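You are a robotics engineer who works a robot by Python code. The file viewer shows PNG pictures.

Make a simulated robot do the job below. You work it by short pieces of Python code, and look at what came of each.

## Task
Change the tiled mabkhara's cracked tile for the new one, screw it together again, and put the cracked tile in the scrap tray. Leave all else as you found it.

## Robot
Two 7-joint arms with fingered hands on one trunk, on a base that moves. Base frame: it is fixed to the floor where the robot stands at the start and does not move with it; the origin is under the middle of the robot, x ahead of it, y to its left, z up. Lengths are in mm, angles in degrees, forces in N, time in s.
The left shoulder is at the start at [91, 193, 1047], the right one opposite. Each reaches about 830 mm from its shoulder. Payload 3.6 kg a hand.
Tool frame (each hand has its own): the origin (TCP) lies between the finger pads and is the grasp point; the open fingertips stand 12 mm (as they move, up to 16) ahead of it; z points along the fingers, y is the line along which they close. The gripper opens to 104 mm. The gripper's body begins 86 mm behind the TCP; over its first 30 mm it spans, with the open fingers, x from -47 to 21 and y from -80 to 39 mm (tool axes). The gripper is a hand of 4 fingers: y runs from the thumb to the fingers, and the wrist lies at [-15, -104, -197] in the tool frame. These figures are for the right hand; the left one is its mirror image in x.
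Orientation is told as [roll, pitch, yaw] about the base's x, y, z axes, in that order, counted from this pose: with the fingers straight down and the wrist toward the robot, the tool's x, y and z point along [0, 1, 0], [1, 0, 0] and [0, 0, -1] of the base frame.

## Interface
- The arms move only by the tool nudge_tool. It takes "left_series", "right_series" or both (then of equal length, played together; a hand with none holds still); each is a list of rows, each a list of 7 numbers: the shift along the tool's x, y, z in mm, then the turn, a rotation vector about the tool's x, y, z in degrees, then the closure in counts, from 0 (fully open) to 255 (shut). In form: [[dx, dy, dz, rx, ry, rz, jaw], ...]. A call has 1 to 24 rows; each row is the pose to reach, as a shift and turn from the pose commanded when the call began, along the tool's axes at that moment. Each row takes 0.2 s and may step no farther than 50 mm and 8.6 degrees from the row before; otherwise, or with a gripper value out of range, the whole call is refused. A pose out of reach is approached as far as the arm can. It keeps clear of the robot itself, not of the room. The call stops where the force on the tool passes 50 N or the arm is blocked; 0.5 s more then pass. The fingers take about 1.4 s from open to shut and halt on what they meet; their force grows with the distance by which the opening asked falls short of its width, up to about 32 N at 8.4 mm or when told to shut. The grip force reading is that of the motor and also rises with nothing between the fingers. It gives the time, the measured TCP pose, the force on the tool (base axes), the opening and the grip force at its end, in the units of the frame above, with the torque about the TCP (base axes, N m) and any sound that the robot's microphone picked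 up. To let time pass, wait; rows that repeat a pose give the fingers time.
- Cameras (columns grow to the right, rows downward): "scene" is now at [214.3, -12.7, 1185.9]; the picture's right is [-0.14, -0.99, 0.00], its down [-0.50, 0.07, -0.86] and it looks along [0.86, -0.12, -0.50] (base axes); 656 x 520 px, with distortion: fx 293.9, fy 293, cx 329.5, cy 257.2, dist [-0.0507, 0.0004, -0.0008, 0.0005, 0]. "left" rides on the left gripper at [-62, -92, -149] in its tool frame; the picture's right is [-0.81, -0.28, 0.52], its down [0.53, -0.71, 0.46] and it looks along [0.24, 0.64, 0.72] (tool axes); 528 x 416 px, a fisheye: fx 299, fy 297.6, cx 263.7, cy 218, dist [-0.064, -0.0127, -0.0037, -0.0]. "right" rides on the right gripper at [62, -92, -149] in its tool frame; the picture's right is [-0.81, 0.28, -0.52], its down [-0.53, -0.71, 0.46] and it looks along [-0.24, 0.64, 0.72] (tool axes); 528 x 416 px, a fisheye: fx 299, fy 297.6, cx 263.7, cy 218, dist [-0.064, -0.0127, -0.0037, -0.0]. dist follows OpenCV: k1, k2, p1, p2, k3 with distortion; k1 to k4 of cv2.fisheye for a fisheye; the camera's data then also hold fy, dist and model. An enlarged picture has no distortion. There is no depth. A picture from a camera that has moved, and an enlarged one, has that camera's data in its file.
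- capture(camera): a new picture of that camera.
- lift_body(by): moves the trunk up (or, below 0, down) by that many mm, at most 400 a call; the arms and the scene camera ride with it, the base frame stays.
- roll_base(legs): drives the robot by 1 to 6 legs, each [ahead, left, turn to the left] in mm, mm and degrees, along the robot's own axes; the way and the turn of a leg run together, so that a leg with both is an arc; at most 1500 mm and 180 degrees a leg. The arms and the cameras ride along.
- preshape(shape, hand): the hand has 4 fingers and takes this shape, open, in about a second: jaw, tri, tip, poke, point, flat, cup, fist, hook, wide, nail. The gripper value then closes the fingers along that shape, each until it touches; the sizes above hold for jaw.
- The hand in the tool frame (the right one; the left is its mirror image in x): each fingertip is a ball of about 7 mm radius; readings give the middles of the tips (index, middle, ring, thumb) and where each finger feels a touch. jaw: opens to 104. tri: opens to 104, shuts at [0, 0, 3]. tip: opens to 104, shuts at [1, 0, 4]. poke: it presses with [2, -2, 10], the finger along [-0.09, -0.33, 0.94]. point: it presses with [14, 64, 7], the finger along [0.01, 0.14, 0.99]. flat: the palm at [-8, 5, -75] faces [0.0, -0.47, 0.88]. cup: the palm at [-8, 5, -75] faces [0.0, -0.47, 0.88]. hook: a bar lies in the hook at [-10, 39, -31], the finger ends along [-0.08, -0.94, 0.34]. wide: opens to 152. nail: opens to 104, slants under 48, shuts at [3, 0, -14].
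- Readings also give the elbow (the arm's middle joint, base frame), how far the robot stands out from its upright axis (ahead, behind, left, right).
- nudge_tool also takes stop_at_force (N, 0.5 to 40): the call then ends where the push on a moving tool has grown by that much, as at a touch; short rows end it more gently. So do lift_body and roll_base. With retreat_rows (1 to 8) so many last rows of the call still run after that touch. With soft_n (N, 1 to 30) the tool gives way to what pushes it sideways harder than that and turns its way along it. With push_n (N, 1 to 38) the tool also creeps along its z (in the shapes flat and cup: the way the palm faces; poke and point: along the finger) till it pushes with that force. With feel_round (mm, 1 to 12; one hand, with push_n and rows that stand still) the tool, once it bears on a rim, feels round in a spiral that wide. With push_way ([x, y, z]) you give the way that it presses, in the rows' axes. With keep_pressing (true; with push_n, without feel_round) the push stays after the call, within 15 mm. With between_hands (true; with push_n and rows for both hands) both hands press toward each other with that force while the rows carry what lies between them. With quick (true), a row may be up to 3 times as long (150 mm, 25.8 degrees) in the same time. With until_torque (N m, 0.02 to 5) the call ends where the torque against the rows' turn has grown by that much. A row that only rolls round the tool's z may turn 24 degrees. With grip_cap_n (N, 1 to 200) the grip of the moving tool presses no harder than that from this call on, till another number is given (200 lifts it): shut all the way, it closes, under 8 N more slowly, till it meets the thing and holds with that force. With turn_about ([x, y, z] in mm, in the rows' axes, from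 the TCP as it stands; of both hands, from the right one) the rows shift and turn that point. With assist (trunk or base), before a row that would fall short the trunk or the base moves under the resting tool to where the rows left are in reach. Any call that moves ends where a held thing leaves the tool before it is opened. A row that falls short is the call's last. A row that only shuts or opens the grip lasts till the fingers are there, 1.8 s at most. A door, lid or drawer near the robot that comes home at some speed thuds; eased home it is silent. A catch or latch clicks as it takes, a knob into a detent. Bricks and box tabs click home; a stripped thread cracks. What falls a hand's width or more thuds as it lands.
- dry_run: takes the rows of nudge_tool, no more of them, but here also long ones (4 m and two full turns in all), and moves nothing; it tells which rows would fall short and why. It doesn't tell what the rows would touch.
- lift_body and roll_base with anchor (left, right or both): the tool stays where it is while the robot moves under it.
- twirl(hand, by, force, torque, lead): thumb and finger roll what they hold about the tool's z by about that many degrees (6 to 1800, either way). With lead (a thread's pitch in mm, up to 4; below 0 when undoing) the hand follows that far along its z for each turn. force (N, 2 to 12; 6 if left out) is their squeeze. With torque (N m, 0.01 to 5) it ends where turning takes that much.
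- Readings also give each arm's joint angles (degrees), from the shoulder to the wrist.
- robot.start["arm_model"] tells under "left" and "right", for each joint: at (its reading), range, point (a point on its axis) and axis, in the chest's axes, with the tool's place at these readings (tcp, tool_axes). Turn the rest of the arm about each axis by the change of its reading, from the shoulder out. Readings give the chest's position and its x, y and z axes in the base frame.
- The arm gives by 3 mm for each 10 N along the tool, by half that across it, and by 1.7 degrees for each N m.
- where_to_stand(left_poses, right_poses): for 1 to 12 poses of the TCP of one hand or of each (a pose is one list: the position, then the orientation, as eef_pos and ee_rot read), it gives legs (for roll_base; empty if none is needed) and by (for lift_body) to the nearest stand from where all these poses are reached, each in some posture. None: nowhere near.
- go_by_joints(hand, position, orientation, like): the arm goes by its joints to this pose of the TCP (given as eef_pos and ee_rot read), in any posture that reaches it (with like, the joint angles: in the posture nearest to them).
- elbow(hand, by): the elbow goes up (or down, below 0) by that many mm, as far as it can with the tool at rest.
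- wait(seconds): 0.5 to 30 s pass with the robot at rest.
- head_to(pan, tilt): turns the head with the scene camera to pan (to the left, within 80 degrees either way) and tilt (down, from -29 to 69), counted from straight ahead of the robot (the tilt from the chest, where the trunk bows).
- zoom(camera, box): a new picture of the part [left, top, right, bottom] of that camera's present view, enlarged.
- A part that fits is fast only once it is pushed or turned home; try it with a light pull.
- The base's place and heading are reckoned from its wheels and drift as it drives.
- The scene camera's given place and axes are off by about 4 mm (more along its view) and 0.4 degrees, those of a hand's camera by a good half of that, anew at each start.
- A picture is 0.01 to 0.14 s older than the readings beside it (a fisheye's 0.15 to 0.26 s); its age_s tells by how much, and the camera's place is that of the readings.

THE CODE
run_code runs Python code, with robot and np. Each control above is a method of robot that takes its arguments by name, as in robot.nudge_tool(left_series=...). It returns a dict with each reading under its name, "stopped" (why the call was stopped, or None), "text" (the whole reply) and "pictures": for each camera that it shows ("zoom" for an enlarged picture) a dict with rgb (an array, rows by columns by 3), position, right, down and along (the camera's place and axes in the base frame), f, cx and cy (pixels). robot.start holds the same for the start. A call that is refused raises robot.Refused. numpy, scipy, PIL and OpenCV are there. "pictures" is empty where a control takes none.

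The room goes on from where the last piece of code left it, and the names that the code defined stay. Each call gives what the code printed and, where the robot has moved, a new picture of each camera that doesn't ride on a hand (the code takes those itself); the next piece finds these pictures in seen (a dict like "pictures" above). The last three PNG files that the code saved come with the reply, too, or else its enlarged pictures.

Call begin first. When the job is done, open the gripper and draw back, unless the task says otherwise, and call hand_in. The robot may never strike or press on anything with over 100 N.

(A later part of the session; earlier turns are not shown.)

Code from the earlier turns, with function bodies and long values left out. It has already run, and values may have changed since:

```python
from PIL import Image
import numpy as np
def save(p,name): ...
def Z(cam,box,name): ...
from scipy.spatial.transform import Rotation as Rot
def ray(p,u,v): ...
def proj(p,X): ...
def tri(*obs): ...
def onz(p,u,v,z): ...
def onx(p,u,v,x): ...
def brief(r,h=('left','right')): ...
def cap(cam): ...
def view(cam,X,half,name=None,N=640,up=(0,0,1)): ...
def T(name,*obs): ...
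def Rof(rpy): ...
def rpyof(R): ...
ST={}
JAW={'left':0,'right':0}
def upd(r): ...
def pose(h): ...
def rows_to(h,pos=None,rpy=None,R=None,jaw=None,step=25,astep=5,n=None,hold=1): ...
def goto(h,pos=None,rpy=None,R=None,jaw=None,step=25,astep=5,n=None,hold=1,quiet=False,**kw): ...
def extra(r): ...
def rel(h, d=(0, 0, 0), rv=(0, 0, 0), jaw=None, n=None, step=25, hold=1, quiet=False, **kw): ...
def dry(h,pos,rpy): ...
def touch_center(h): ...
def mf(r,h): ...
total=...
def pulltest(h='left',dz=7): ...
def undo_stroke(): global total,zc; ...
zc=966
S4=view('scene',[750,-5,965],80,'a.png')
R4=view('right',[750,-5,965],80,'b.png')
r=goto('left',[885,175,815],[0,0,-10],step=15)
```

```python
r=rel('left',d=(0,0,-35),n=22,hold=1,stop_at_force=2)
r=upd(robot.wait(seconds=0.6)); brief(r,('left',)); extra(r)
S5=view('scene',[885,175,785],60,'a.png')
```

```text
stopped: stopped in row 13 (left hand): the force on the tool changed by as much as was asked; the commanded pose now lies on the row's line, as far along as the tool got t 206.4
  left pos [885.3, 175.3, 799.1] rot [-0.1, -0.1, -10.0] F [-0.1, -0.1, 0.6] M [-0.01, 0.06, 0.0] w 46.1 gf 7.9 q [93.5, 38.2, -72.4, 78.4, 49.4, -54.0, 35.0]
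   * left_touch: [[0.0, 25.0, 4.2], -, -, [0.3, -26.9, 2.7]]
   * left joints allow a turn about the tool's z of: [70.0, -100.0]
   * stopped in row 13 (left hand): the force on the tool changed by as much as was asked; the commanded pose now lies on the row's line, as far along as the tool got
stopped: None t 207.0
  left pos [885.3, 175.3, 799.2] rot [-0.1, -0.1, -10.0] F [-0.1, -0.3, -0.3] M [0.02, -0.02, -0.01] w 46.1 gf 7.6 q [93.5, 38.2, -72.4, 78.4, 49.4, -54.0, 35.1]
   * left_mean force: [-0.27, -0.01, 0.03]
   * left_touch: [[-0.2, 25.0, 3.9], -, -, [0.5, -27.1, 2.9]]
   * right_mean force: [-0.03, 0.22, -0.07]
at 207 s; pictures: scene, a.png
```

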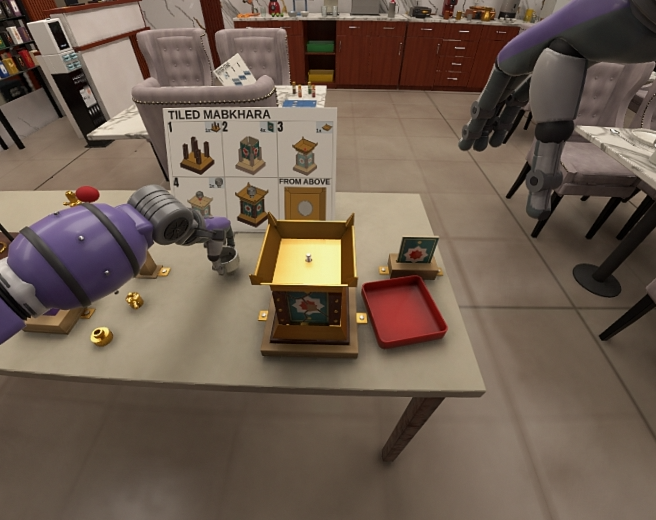

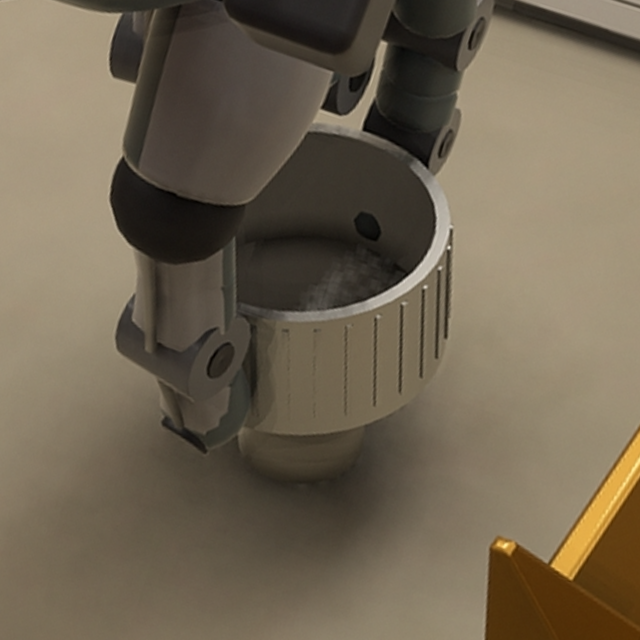

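```python
cup_table=np.array([885.3,175.3,799.2])
r=rel('left',jaw=120,n=1,hold=1,quiet=True)
r=rel('left',jaw=70,n=1,hold=1,quiet=True)
r=rel('left',d=(0,0,60),n=6,quiet=True)
L5=view('left',[885,175,780],80,'b.png')
r=goto('left',[790,150,1030],[0,0,-6.4],quiet=True)
r=upd(robot.preshape(shape='wide',hand='left')); JAW['left']=0; brief(r,('left',)); print(r['left_fingertips'])
R5=view('right',[790,150,1060],130,'c.png')
```

```text
stopped: None t 214.3
  left pos [788.4, 147.9, 1030.0] rot [0.0, 0.2, -6.4] F [0.2, 0.0, 0.8] M [0.0, -0.01, 0.0] w 151.3 gf 0.1 q [113.6, 46.2, -63.8, 109.2, 62.7, -89.1, 50.6]
[[-5.8, 82.2, -14.6], [12.6, 81.1, -12.2], [28.1, 78.3, -13.8], [-0.4, -83.0, -15.5]]
at 214 s; pictures: scene, b.png, c.png
```

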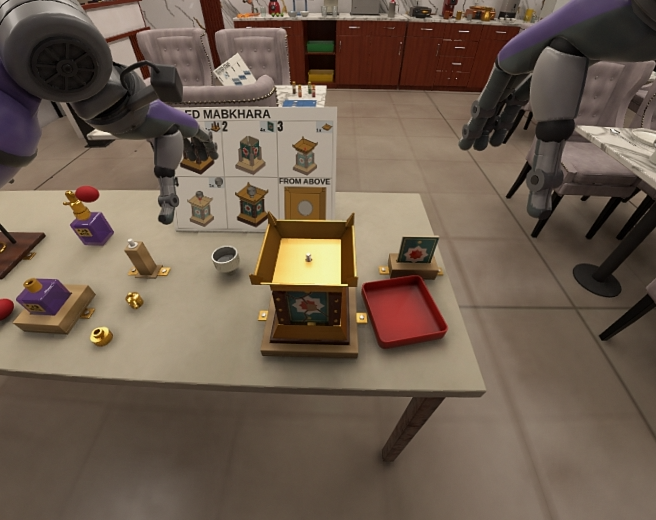

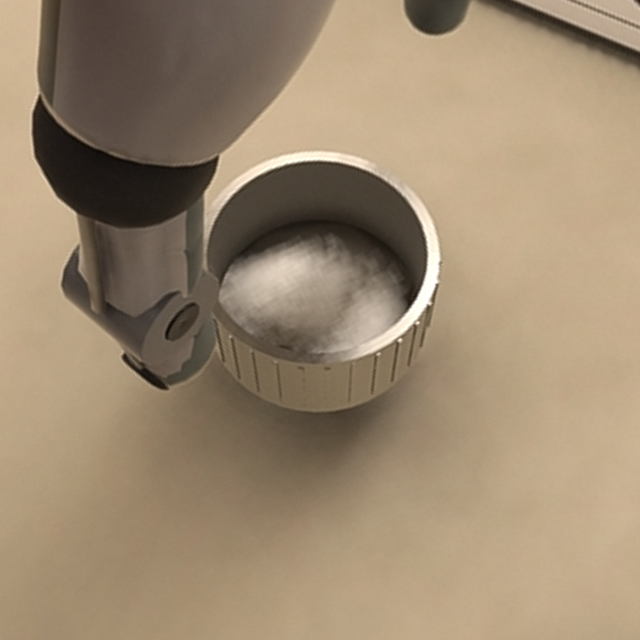

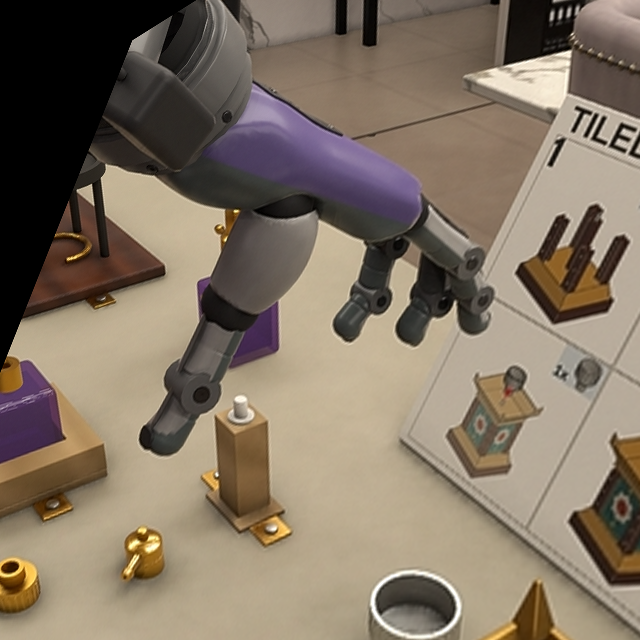

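```python
dry('left',[742.5,-6.8,921],[0,0,-96.4])
dry('left',[735,235,770],[0,0,-96.4])
r=goto('left',[742.5,-6.8,1010],[0,0,-96.4],astep=6,quiet=True)
r=goto('left',[742.5,-6.8,950],[0,0,-96.4],step=15,hold=2)
print(r['left_elbow'])
S6=view('scene',[750,-5,935],110,'a.png')
L6=view('left',[750,-5,935],100,'b.png')
R6=view('right',[750,-5,935],110,'c.png')
```

```text
every row is in reach
left fingertips at the last pose, as now bent (base frame): [[729.0, -85.0, 936.0], [747.0, -87.0, 934.0], [763.0, -86.0, 936.0], [754.0, 78.0, 937.0]]
every row is in reach
left fingertips at the last pose, as now bent (base frame): [[722.0, 157.0, 786.0], [740.0, 156.0, 784.0], [756.0, 156.0, 786.0], [747.0, 320.0, 787.0]]
stopped: None t 219.8
  left pos [742.4, -7.3, 949.3] rot [-0.1, 0.3, -96.1] F [-0.2, 1.0, 0.2] M [-0.02, 0.01, 0.01] w 151.9 gf 0.1 q [103.1, 25.8, -62.4, 86.9, 96.5, -80.1, -39.7]
   * left_mean force: [0.38, -0.28, -0.56]
   * right_mean force: [0.17, -0.06, 0.01]
   * left joints allow a turn about the tool's z of: [120.0, -210.0]
[583.3, 304.4, 1064.8]
at 220 s; pictures: scene, a.png, b.png, c.png
```

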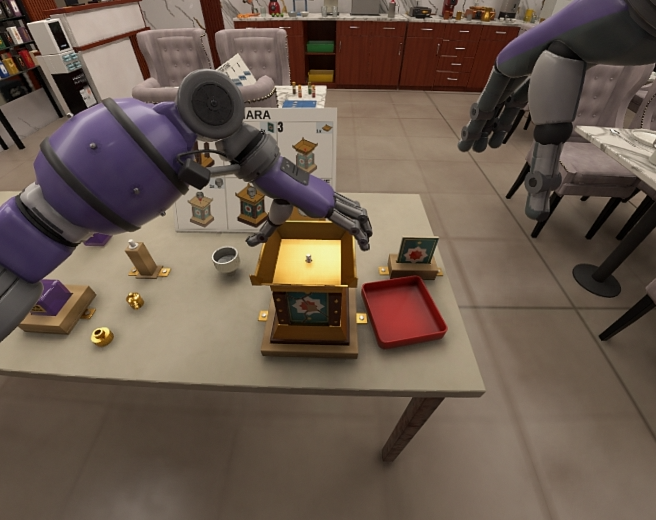

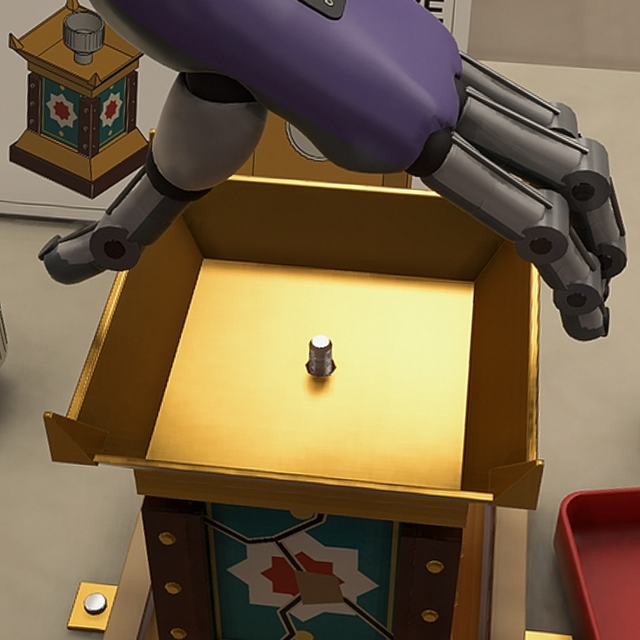

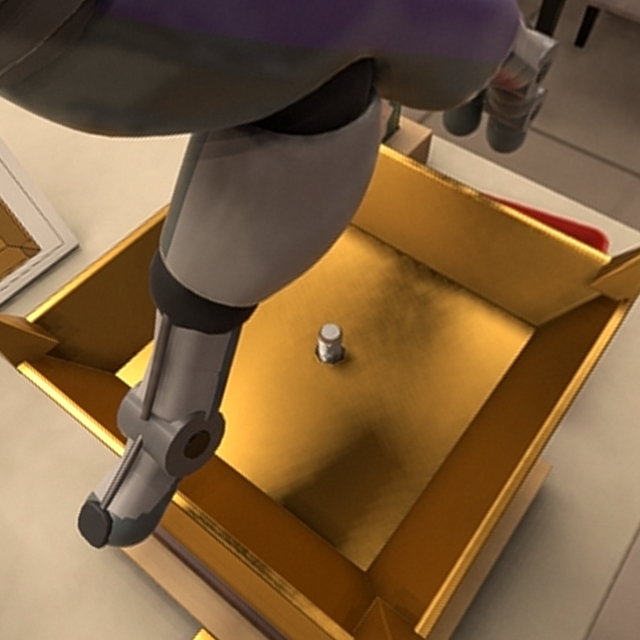

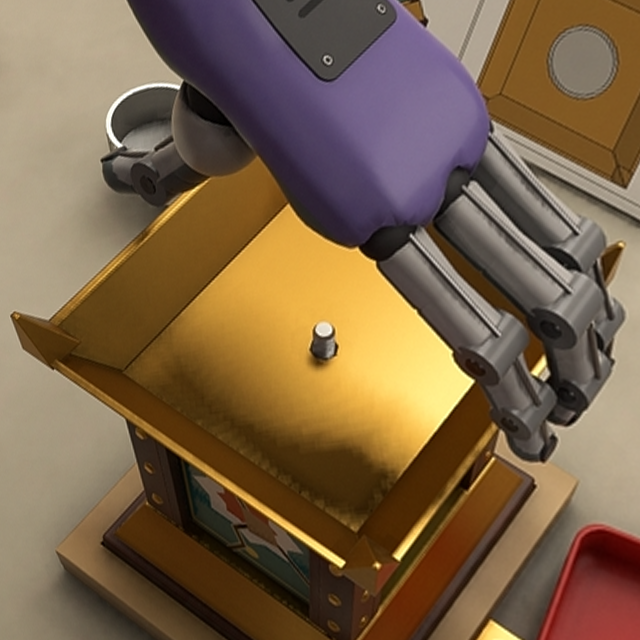

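```python
def totool(h,X):
    p,Rc=pose(h); return (Rc.T@(np.array(X)-p)).round(1)
def tobase(h,x):
    p,Rc=pose(h); return (p+Rc@np.array(x,float)).round(1)
X=T('hub',(S6,115,249),(L6,196,444),(R6,149,184)); print(totool('left',X))
X=T('index dip',(S6,577,298),(R6,504,424)); print(totool('left',X))
X=T('index pip',(S6,541,246),(R6,470,366)); print(totool('left',X))
print(ST['left_fingertips'])
T('stud',(S6,320,341),(L6,331,331),(R6,323,329))
T('stud',(L6,331,331),(R6,323,329))
r=rel('left',d=(0,0,45),quiet=True)
ims=[]
for j in [0,20,45]:
    r=rel('left',jaw=j,n=1,hold=3,quiet=True); print(j,r['left_gripper_width'],r['left_fingertips'])
    q=view('scene',tobase('left',[0,0,-40]),105); ims.append(q['rgb'][130:520])
Image.fromarray(np.vstack(ims)).save('a.png')
```

```text
hub [743.4  58.8 972.9] [2.0, 1.8, 2.7]
[ -6.1 -66.  -23.2]
index dip [721.8 -83.6 973.4] [1.7, 1.7]
[-12.4  77.9 -24.5]
index pip [721.8 -70.2 994.3] [1.6, 1.6]
[-13.9  64.5 -45.3]
[[-5.8, 82.2, -14.6], [11.8, 83.9, -14.0], [26.8, 83.4, -17.2], [-0.2, -83.6, -15.0]]
stud [747.8  -6.1 929. ] [1.8, 1.2, 2.5]
stud [747.8  -6.4 930.7] [1.7, 1.7]
0 151.9 [[-5.8, 82.2, -14.6], [11.8, 83.9, -14.0], [26.8, 83.4, -17.2], [-0.2, -83.6, -15.0]]
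20 140.1 [[-6.1, 75.7, -8.5], [11.4, 77.0, -8.1], [26.8, 78.1, -11.4], [0.5, -75.5, -8.3]]
45 125.4 [[-5.9, 70.3, -3.8], [10.5, 69.9, -2.4], [27.7, 71.3, -5.3], [-0.2, -70.7, -4.6]]
at 225 s; pictures: scene, a.png
```

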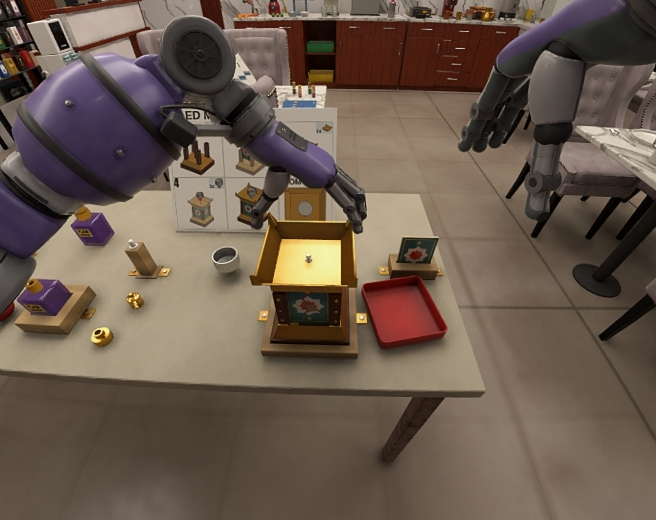

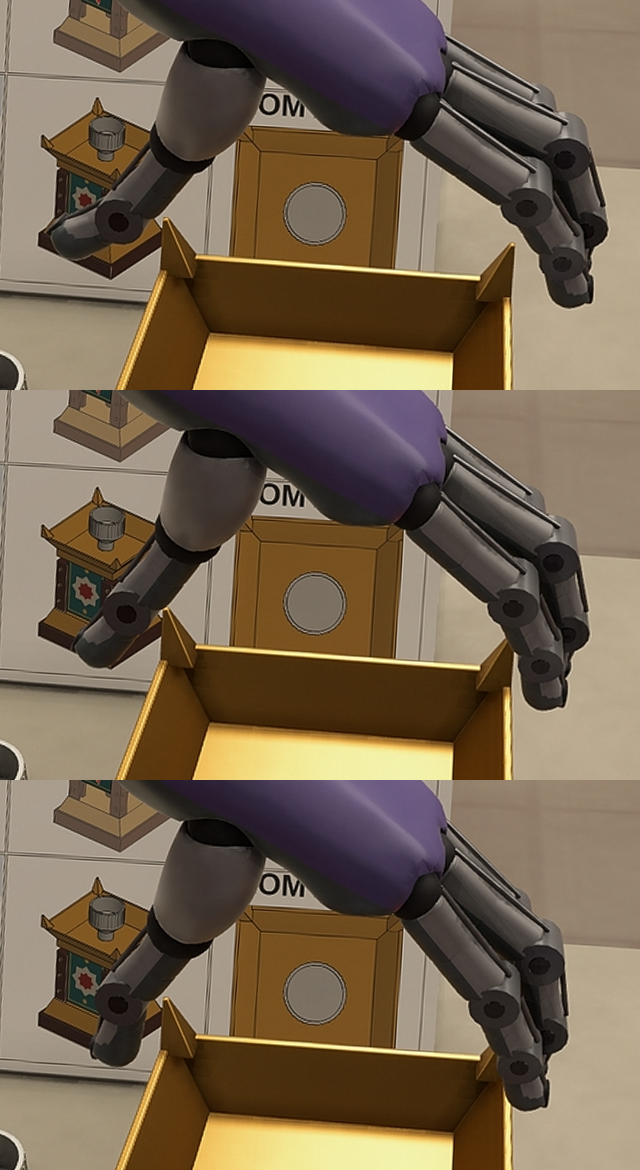

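```python
Rcr=Rot.from_euler('x',2,degrees=True).as_matrix()@Rof([0,0,-96.4])
r=goto('left',[743,-3.5,945],R=Rcr,jaw=0,step=12,hold=2,quiet=True)
r=goto('left',[743,-3.5,945],R=Rcr,hold=2)
r=goto('left',[743,-3.5,923.5],R=Rcr,step=2,hold=2,stop_at_force=2)
print(r['left_fingertips'])
S6=view('scene',[750,-5,935],110,'a.png')
L6=view('left',[750,-5,935],100,'b.png')
R6=view('right',[750,-5,935],110,'c.png')
```

```text
stopped: None t 227.0
  left pos [744.4, -3.8, 944.2] rot [-0.1, 2.1, -96.6] F [-0.1, 0.7, 1.1] M [-0.03, -0.01, 0.01] w 151.6 gf 0.1 q [104.0, 25.3, -63.7, 86.0, 96.1, -80.8, -40.0]
   * left_mean force: [-0.21, -0.18, 0.02]
   * right_mean force: [0.0, -0.08, -0.02]
   * left joints allow a turn about the tool's z of: [120.0, -210.0]
stopped: None t 229.8
  left pos [742.9, -3.9, 925.7] rot [-0.3, 1.8, -96.2] F [0.2, 0.5, 1.2] M [0.05, 0.01, 0.01] w 151.7 gf 0.0 q [101.9, 25.9, -64.0, 86.7, 94.8, -79.2, -40.6]
   * left_mean force: [-0.49, 0.36, 1.18]
   * left_touch: [-, -, -, [0.3, -70.7, -14.3]]
   * right_mean force: [0.23, -0.01, 0.28]
   * left joints allow a turn about the tool's z of: [120.0, -210.0]
[[-5.4, 82.2, -13.9], [9.7, 82.2, -13.0], [26.8, 84.1, -17.7], [-0.5, -84.2, -16.2]]
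at 230 s; pictures: scene, a.png, b.png, c.png
```

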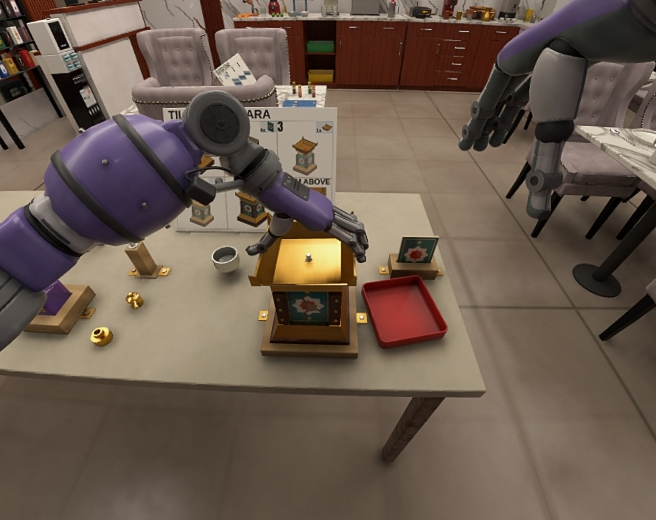

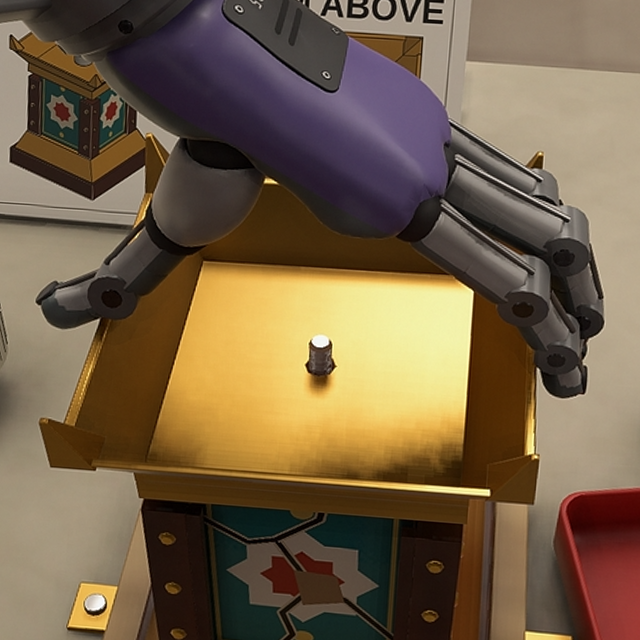

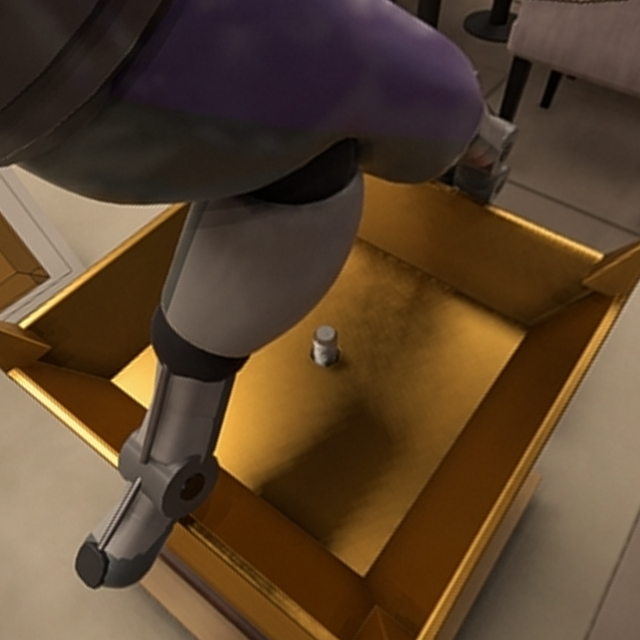

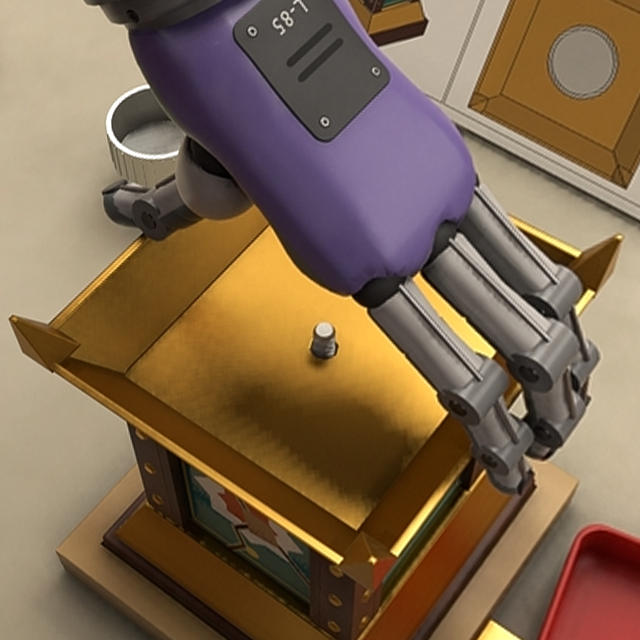

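```python
Rcr=Rot.from_euler('x',3.2,degrees=True).as_matrix()@Rof([0,0,-96.4])
r=goto('left',[743,-2.0,930.5],R=Rcr,n=3,hold=3)
print(r['left_fingertips'])
r=rel('left',jaw=255,n=1,hold=3,grip_cap_n=4)
print(r['left_fingertips'])
S6=view('scene',[750,-5,935],110,'a.png')
L6=view('left',[750,-5,935],100,'b.png')
R6=view('right',[750,-5,935],110,'c.png')
```

```text
stopped: None t 231.1
  left pos [743.2, -2.0, 929.3] rot [-0.2, 3.1, -96.2] F [0.2, -0.6, 0.2] M [0.01, 0.01, 0.0] w 151.6 gf 0.0 q [102.8, 25.6, -64.4, 86.7, 94.5, -80.2, -39.8]
   * left_mean force: [-0.09, -0.48, -0.32]
   * left_touch: [[-7.5, 74.0, -19.9], -, -, -]
   * right_mean force: [0.12, -0.11, 0.1]
   * left joints allow a turn about the tool's z of: [120.0, -210.0]
[[-5.9, 83.4, -14.9], [9.7, 82.2, -13.0], [26.8, 84.1, -17.7], [0.4, -82.7, -14.8]]
stopped: None t 232.5
  left pos [742.7, -1.8, 929.8] rot [-0.3, 3.1, -96.2] F [-1.0, -0.8, 0.8] M [0.02, 0.0, 0.0] w 145.1 gf 4.0 q [102.9, 25.6, -64.4, 86.7, 94.5, -80.3, -39.7]
   * left_mean force: [0.0, -0.49, 1.1]
   * left_touch: [[-6.7, 72.8, -21.0], [10.3, 73.7, -20.3], [28.0, 73.1, -21.9], [-0.2, -71.0, -11.3]]
   * right_mean force: [-0.13, -0.11, 0.0]
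   * left joints allow a turn about the tool's z of: [120.0, -210.0]
[[-5.8, 81.0, -13.0], [11.0, 75.2, -7.2], [28.4, 80.0, -14.1], [0.3, -79.9, -10.7]]
at 233 s; pictures: scene, a.png, b.png, c.png
```

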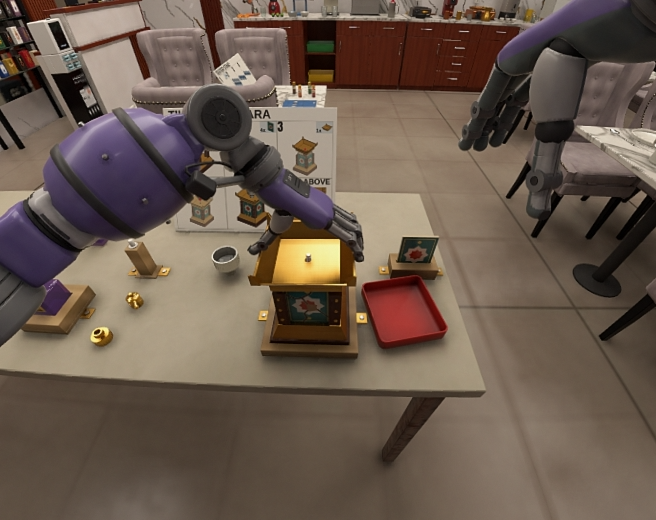

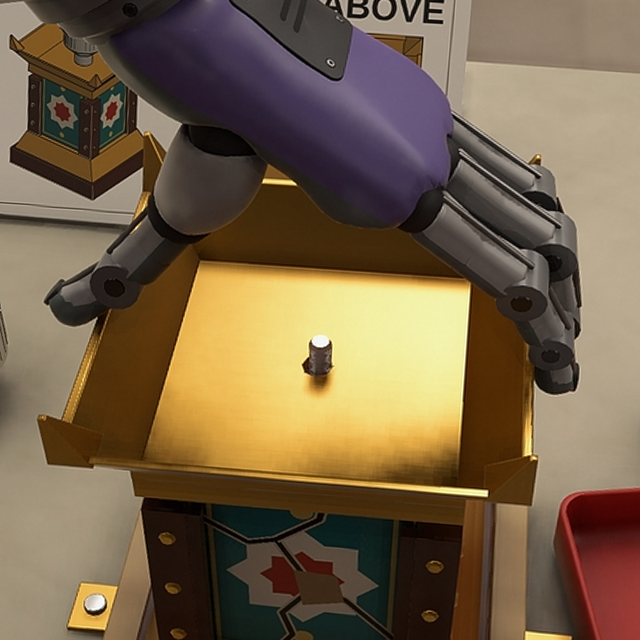

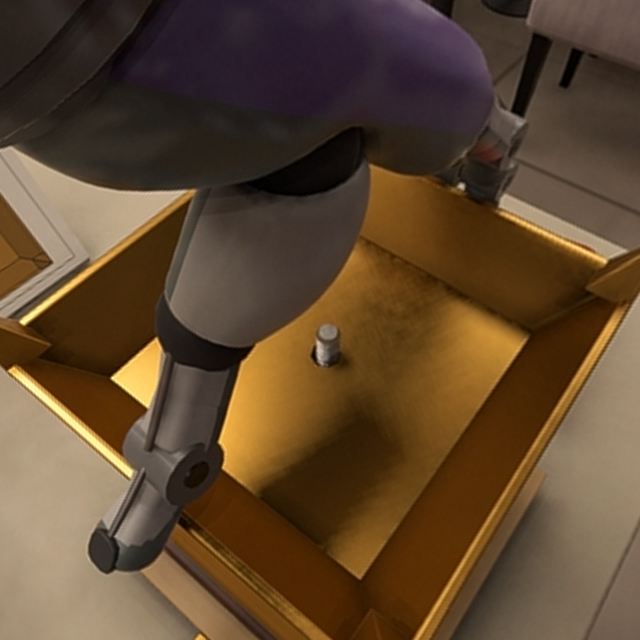

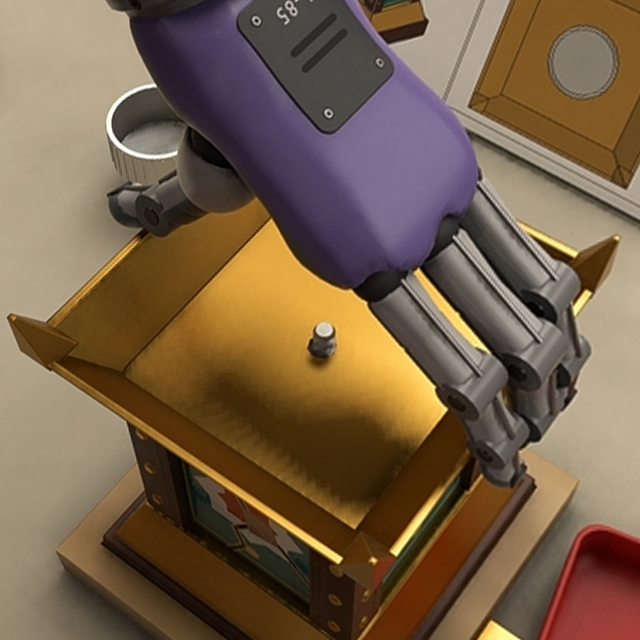

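```python
r=rel('left',jaw=0,n=1,hold=1,quiet=True)
r=rel('left',d=(0,-0.5,4),n=2,hold=3)
r=rel('left',jaw=255,n=1,hold=3,grip_cap_n=5)
print(r['left_fingertips'])
r=rel('left',jaw=255,n=1,hold=4,grip_cap_n=14)
print(r['left_fingertips'])
S6=view('scene',[750,-5,935],110,'a.png')
L6=view('left',[750,-5,935],100,'b.png')
R6=view('right',[750,-5,935],110,'c.png')
```

```text
stopped: None t 234.8
  left pos [740.6, -2.3, 932.5] rot [-0.3, 3.1, -96.2] F [-0.1, 0.1, -0.2] M [0.05, -0.01, -0.04] w 150.4 gf 0.1 q [103.0, 25.7, -64.2, 87.0, 94.6, -80.5, -39.4]
   * left_mean force: [-0.81, -0.55, -0.3]
   * left_touch: [-, [11.0, 73.5, -17.9], -, -]
   * right_mean force: [0.07, 0.36, -0.36]
   * left joints allow a turn about the tool's z of: [120.0, -210.0]
stopped: None t 236.5
  left pos [740.7, -3.2, 935.9] rot [-0.2, 3.0, -96.2] F [0.1, -2.7, 2.9] M [0.0, 0.06, 0.0] w 143.6 gf 5.3 q [103.1, 25.6, -64.1, 87.0, 94.7, -80.5, -39.4]
   * left_mean force: [-0.23, -2.47, 1.41]
   * left_touch: [[-7.3, 71.7, -16.3], [11.1, 71.5, -16.7], [28.0, 72.0, -17.7], [-0.1, -71.6, -5.9]]
   * right_mean force: [-0.05, 0.18, -0.1]
   * left joints allow a turn about the tool's z of: [120.0, -210.0]
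[[-5.9, 79.1, -10.9], [10.9, 75.6, -7.2], [26.6, 78.0, -13.5], [-0.1, -77.6, -9.9]]
stopped: None t 238.0
  left pos [742.4, -4.6, 940.4] rot [0.0, 3.6, -96.3] F [-0.7, -7.0, 9.6] M [0.4, -0.01, -0.02] w 134.0 gf 14.7 q [103.8, 25.1, -64.3, 86.8, 94.6, -81.0, -38.9]
   * left_mean force: [-0.77, -4.82, 7.24]
   * left_touch: [[-7.0, 68.2, -15.6], [11.0, 67.9, -16.2], -, [2.7, -73.2, 1.3]]
   * right_mean force: [-0.2, -0.07, -0.25]
   * left joints allow a turn about the tool's z of: [120.0, -210.0]
[[-6.5, 74.0, -8.1], [11.6, 70.1, -3.8], [26.5, 75.2, -10.1], [0.3, -67.1, -4.2]]
at 238 s; pictures: scene, a.png, b.png, c.png
```

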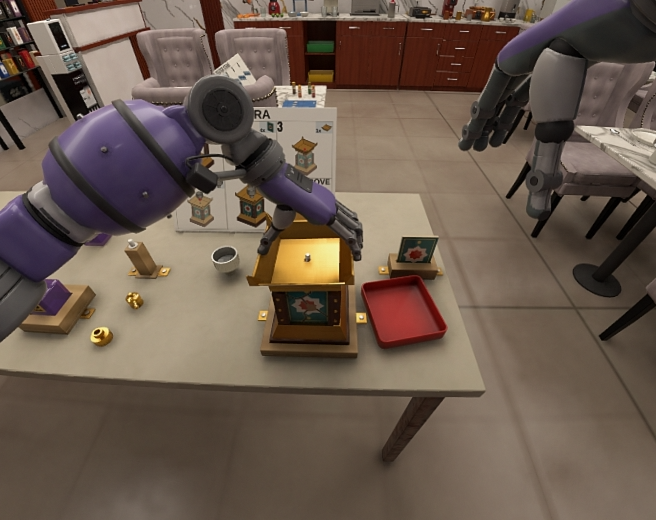

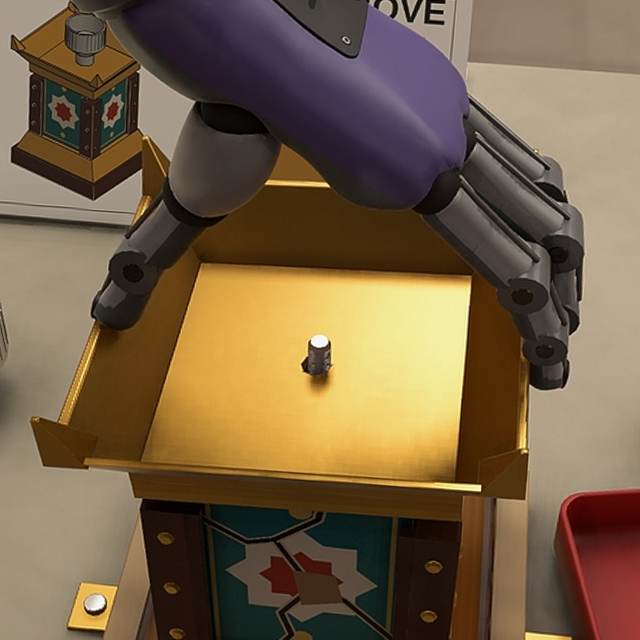

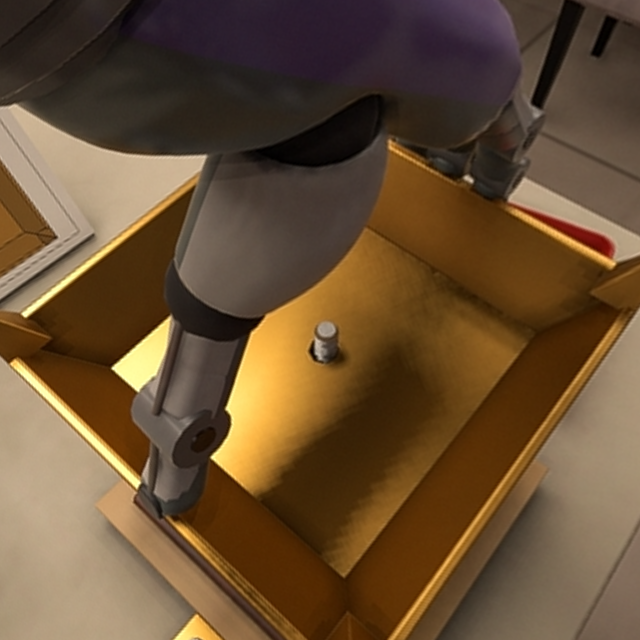

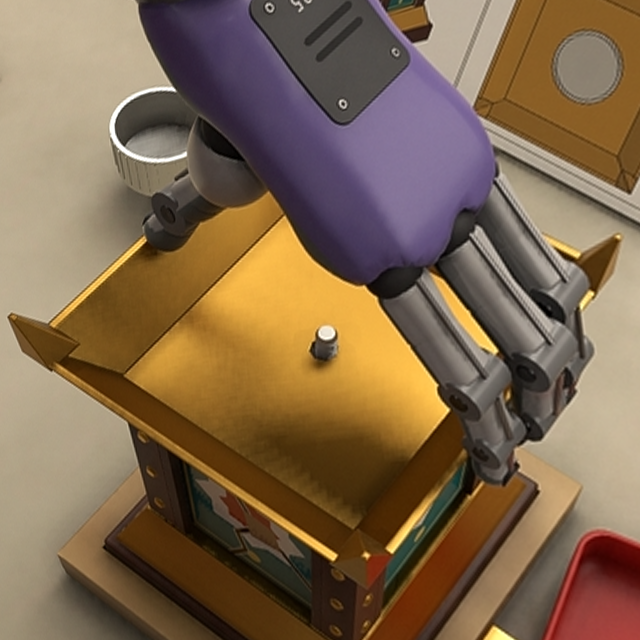

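```python
r=rel('left',jaw=0,n=1,hold=1)
r=rel('left',d=(0,0,50),n=5,hold=2,quiet=True)
r=upd(robot.preshape(shape='jaw',hand='left')); JAW['left']=0
r=goto('left',[743,10,1010],[0,0,-96.4],jaw=180,hold=4,grip_cap_n=200)
La=view('left',[750,-5,925],110,'a.png')
r=goto('left',[700,60,1010],[0,0,-6.4],astep=7,hold=4)
Lb=view('left',[750,-5,925],110,'b.png')
Sa=view('scene',[750,-5,925],110,'c.png')
```

```text
stopped: None t 240.1
  left pos [740.7, -7.3, 939.2] rot [-0.1, 3.6, -96.5] F [0.8, 0.2, -1.0] M [0.0, -0.01, -0.03] w 152.2 gf 0.0 q [104.0, 24.7, -64.2, 86.7, 94.6, -81.2, -38.7]
   * left_mean force: [-0.63, -3.14, 0.95]
   * right_mean force: [-0.2, -0.02, -0.16]
   * left joints allow a turn about the tool's z of: [120.0, -210.0]
stopped: None t 244.3
  left pos [744.0, 11.0, 1010.8] rot [-0.5, 0.1, -96.2] F [0.1, -0.1, 0.3] M [0.0, 0.02, 0.03] w 29.4 gf 0.1 q [108.6, 26.4, -58.3, 85.8, 100.6, -86.7, -37.7]
   * left_mean force: [-0.1, 0.14, -0.01]
   * right_mean force: [0.03, 0.07, -0.12]
   * left joints allow a turn about the tool's z of: [110.0, -230.0]
stopped: None t 247.9
  left pos [698.8, 58.6, 1009.8] rot [-0.2, -0.1, -6.4] F [-0.2, -0.7, 0.3] M [0.03, -0.05, 0.03] w 30.4 gf 0.0 q [113.0, 37.4, -66.8, 127.3, 59.2, -100.5, 73.9]
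   * left_mean force: [-0.38, 0.1, -0.36]
   * right_mean force: [-0.07, 0.1, 0.01]
   * left joints allow a turn about the tool's z of: [230.0, -130.0]
at 248 s; pictures: scene, a.png, b.png, c.png
```

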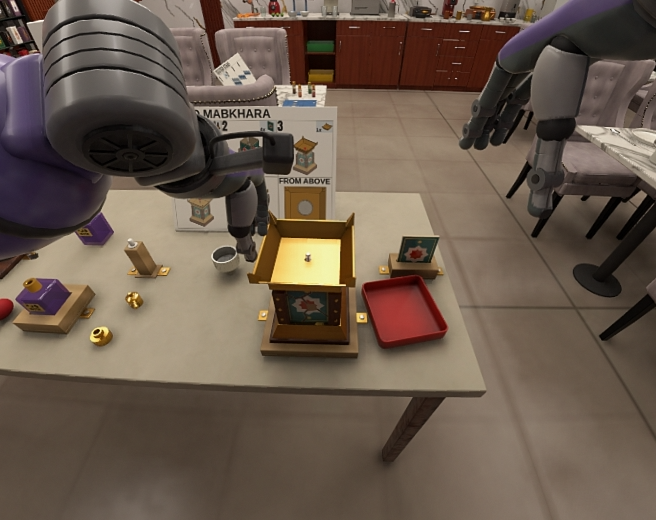

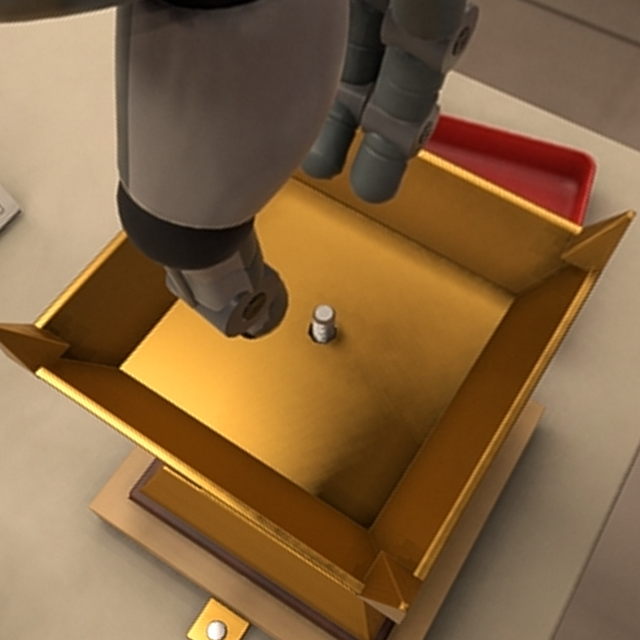

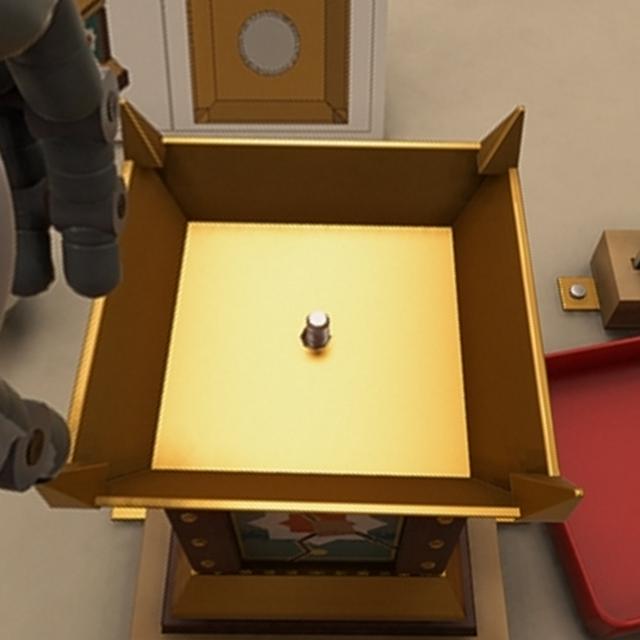

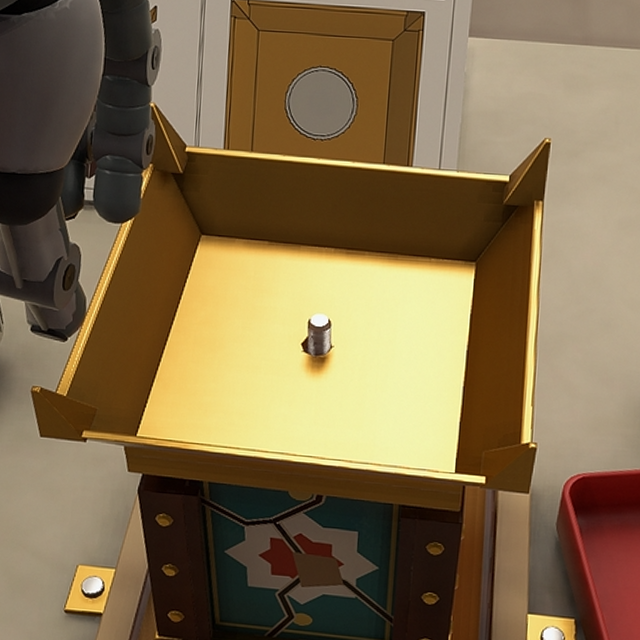

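```python
T('stud',(La,323,313),(Lb,317,319))
T('floor BL',(La,120,367),(Lb,188,222))
T('floor FL',(La,368,530),(Lb,152,469))
T('floor FR',(La,516,297),(Lb,470,477))
T('horn FR',(La,632,213),(Lb,581,493))
T('horn FL',(La,402,606),(Lb,37,488))
T('rim L back',(La,39,372),(Lb,129,162))
T('rim F left',(La,419,576),(Lb,97,501))
T('rim F right',(La,590,278),(Lb,519,513))
T('rim R front',(La,581,231),(Lb,553,475))
T('rim B left',(La,39,326),(Lb,162,141))
print('with scene')
T('stud',(La,323,313),(Lb,317,319),(Sa,319,320))
T('floor BL',(La,120,367),(Lb,188,222),(Sa,201,235))
T('horn FR',(La,632,213),(Lb,581,493),(Sa,534,444))
T('rim F left',(La,419,576),(Lb,97,501),(Sa,82,434))
for q in (La,Lb): print(q['position'])
```

```text
stud [748.1  -4.5 929.9] [1.0, 1.0]
floor BL [803.1  39.7 919.9] [0.9, 0.9]
floor FL [704.6  52.  918. ] [1.2, 1.2]
floor FR [691.9 -47.4 917.8] [0.8, 0.8]
horn FR [669.3 -65.6 959.3] [1.1, 1.1]
horn FL [686.7  74.9 955.5] [2.1, 2.1]
rim L back [814.8  58.3 941.7] [0.6, 0.6]
rim F left [686.   62.8 942.3] [1.1, 1.1]
rim F right [672.5 -54.5 935.8] [0.1, 0.1]
rim R front [680.9 -65.2 942.8] [1.0, 1.0]
rim B left [823.   45.9 943.4] [0.9, 0.9]
with scene
stud [748.6  -5.  927.5] [1.5, 1.0, 1.0]
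floor BL [803.9  39.7 917.7] [1.5, 0.8, 1.0]
horn FR [669.3 -67.2 956.3] [1.7, 1.3, 1.1]
rim F left [685.7  64.  940.3] [2.5, 0.2, 2.6]
[ 693.7  108.8 1160.3]
[ 599.6    9.7 1159.3]
at 248 s; pictures: none, as the robot has not moved
```

```python
YAW=-6.4
nL=np.array([-np.sin(np.radians(YAW)),np.cos(np.radians(YAW)),0]); nB=np.array([np.cos(np.radians(YAW)),np.sin(np.radians(YAW)),0]); ez=np.array([0,0,1.])
def Rx(a): return Rot.from_euler('x',a,degrees=True).as_matrix()
def Ry(a): return Rot.from_euler('y',a,degrees=True).as_matrix()
def Rz(a): return Rot.from_euler('z',a,degrees=True).as_matrix()
Rw=Rz(YAW)@Rx(-45)@Rof([0,0,90])
Cc=np.array([747.5,-4.5,0])
pin=Cc+59.4*nL+929.7*ez
tcp_w=pin-Rw@np.array([2,0,3.5])
wall_dir=np.sin(np.radians(40))*nL+np.cos(np.radians(40))*ez
pre=tcp_w+55*wall_dir
print(tcp_w,pre,rpyof(Rw))
print(robot.dry_run(left_series=rows_to('left',pre+[0,0,30],R=Rw,astep=7))['text'])
print(robot.dry_run(left_series=rows_to('left',tcp_w,R=Rw,astep=7))['text'])
print(robot.dry_run(left_series=rows_to('left',tcp_w+[0,230,-155],R=Rw,astep=7))['text'])
r=goto('left',pre+[0,0,30],R=Rw,astep=6,jaw=190,hold=2)
print(r['left_elbow'])
Sa=view('scene',[750,40,960],130,'c.png')
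La=view('left',[750,10,925],110,'a.png')
```

```text
[756.38466194  56.76632665 932.17487373] [760.32545861  91.89932045 974.30731811] [-1.27222187e-14  4.50000000e+01  8.36000000e+01]
every row is in reach
left fingertips at the last pose, as now bent (base frame): [[768.0, 104.0, 986.0], [751.0, 106.0, 986.0], [736.0, 112.0, 988.0], [759.0, 74.0, 1018.0]]
every row is in reach
left fingertips at the last pose, as now bent (base frame): [[764.0, 69.0, 913.0], [747.0, 71.0, 913.0], [732.0, 77.0, 915.0], [755.0, 39.0, 946.0]]
every row is in reach
left fingertips at the last pose, as now bent (base frame): [[765.0, 300.0, 759.0], [748.0, 302.0, 759.0], [732.0, 307.0, 761.0], [755.0, 269.0, 791.0]]
stopped: None t 252.0
  left pos [759.0, 92.4, 1002.4] rot [0.0, 44.8, 83.9] F [0.2, 0.6, 0.1] M [-0.01, 0.04, 0.0] w 25.7 gf 0.1 q [116.7, 38.2, -70.0, 92.4, 93.2, -101.9, 138.8]
   * left_mean force: [0.28, 0.34, -0.22]
   * right_mean force: [0.1, -0.04, 0.15]
   * left joints allow a turn about the tool's z of: [270.0, -80.0]
[565.0, 362.1, 1129.7]
at 252 s; pictures: scene, c.png, a.png
```

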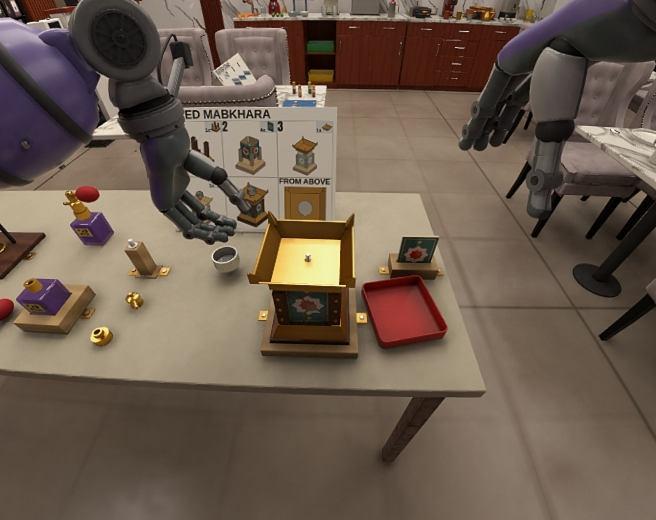

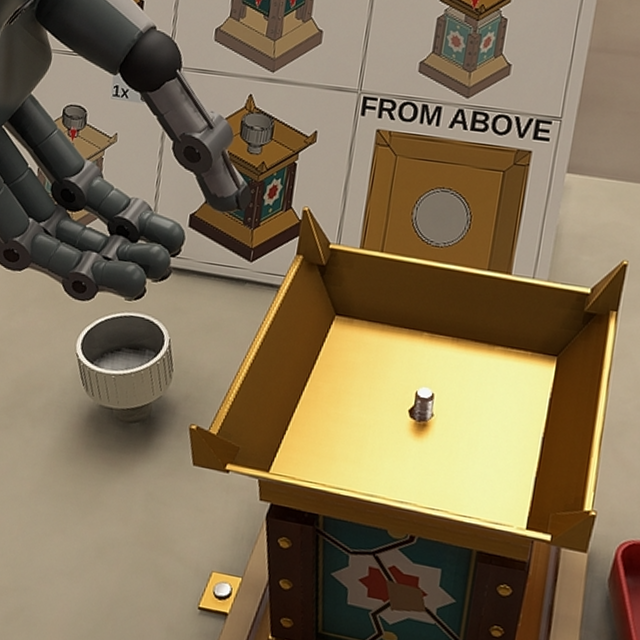

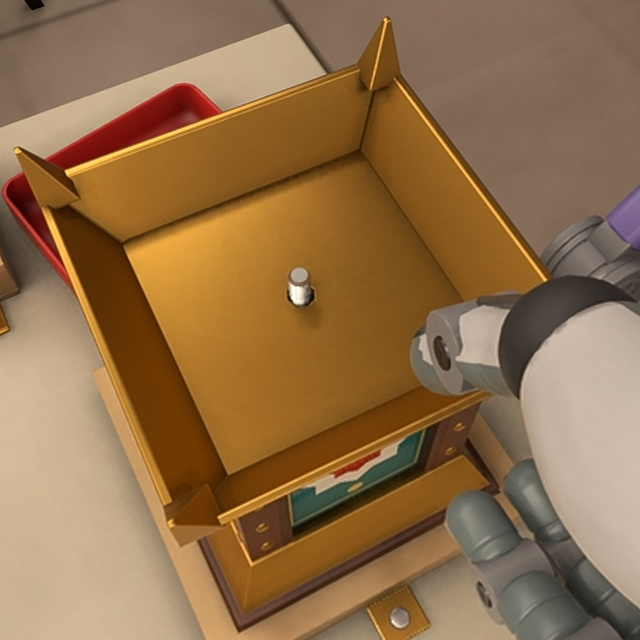

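```python
T('stud',(La,300,275),(Lb,317,319))
T('floor BL',(La,229,474),(Lb,188,222))
T('floor BR',(La,124,244),(Lb,452,227))
T('floor FR',(La,361,151),(Lb,470,477))
r=goto('left',pre,R=Rw,jaw=200,step=10,hold=2,quiet=True)
r=goto('left',tcp_w+25*wall_dir,R=Rw,step=8,hold=2,stop_at_force=2)
r=goto('left',tcp_w,R=Rw,step=3,hold=2,stop_at_force=2)
print(r['left_fingertips'])
Sa=view('scene',[750,40,930],80,'c.png')
La=view('left',[750,20,925],90,'a.png')
```

```text
stud [747.3  -4.7 930.7] [1.1, 1.1]
floor BL [803.   39.5 919.6] [1.0, 1.0]
floor BR [790.8 -59.7 918.8] [0.1, 0.1]
floor FR [691.4 -47.4 918.4] [0.7, 0.7]
stopped: None t 254.9
  left pos [757.6, 71.2, 953.4] rot [-0.1, 44.9, 83.3] F [-0.1, -0.2, -0.5] M [0.02, -0.01, 0.0] w 22.5 gf 0.2 q [111.4, 36.8, -71.9, 94.5, 88.8, -97.0, 140.2]
   * left_mean force: [-0.04, 0.13, -0.64]
   * right_mean force: [0.15, -0.27, 0.1]
   * left joints allow a turn about the tool's z of: [100.0, -80.0]
stopped: None t 257.4
  left pos [757.1, 57.9, 930.8] rot [-0.1, 45.2, 83.4] F [0.5, 0.0, 1.0] M [-0.02, 0.05, -0.03] w 22.5 gf 0.0 q [110.6, 35.6, -74.4, 94.8, 87.7, -93.9, 141.7]
   * left_mean force: [-0.4, 0.03, -0.06]
   * right_mean force: [-0.04, 0.2, 0.22]
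   * left joints allow a turn about the tool's z of: [100.0, -80.0]
[[-6.1, 18.2, 4.7], [10.7, 18.2, 3.9], [27.0, 18.6, 0.1], [0.2, -19.1, 2.4]]
at 257 s; pictures: scene, c.png, a.png
```

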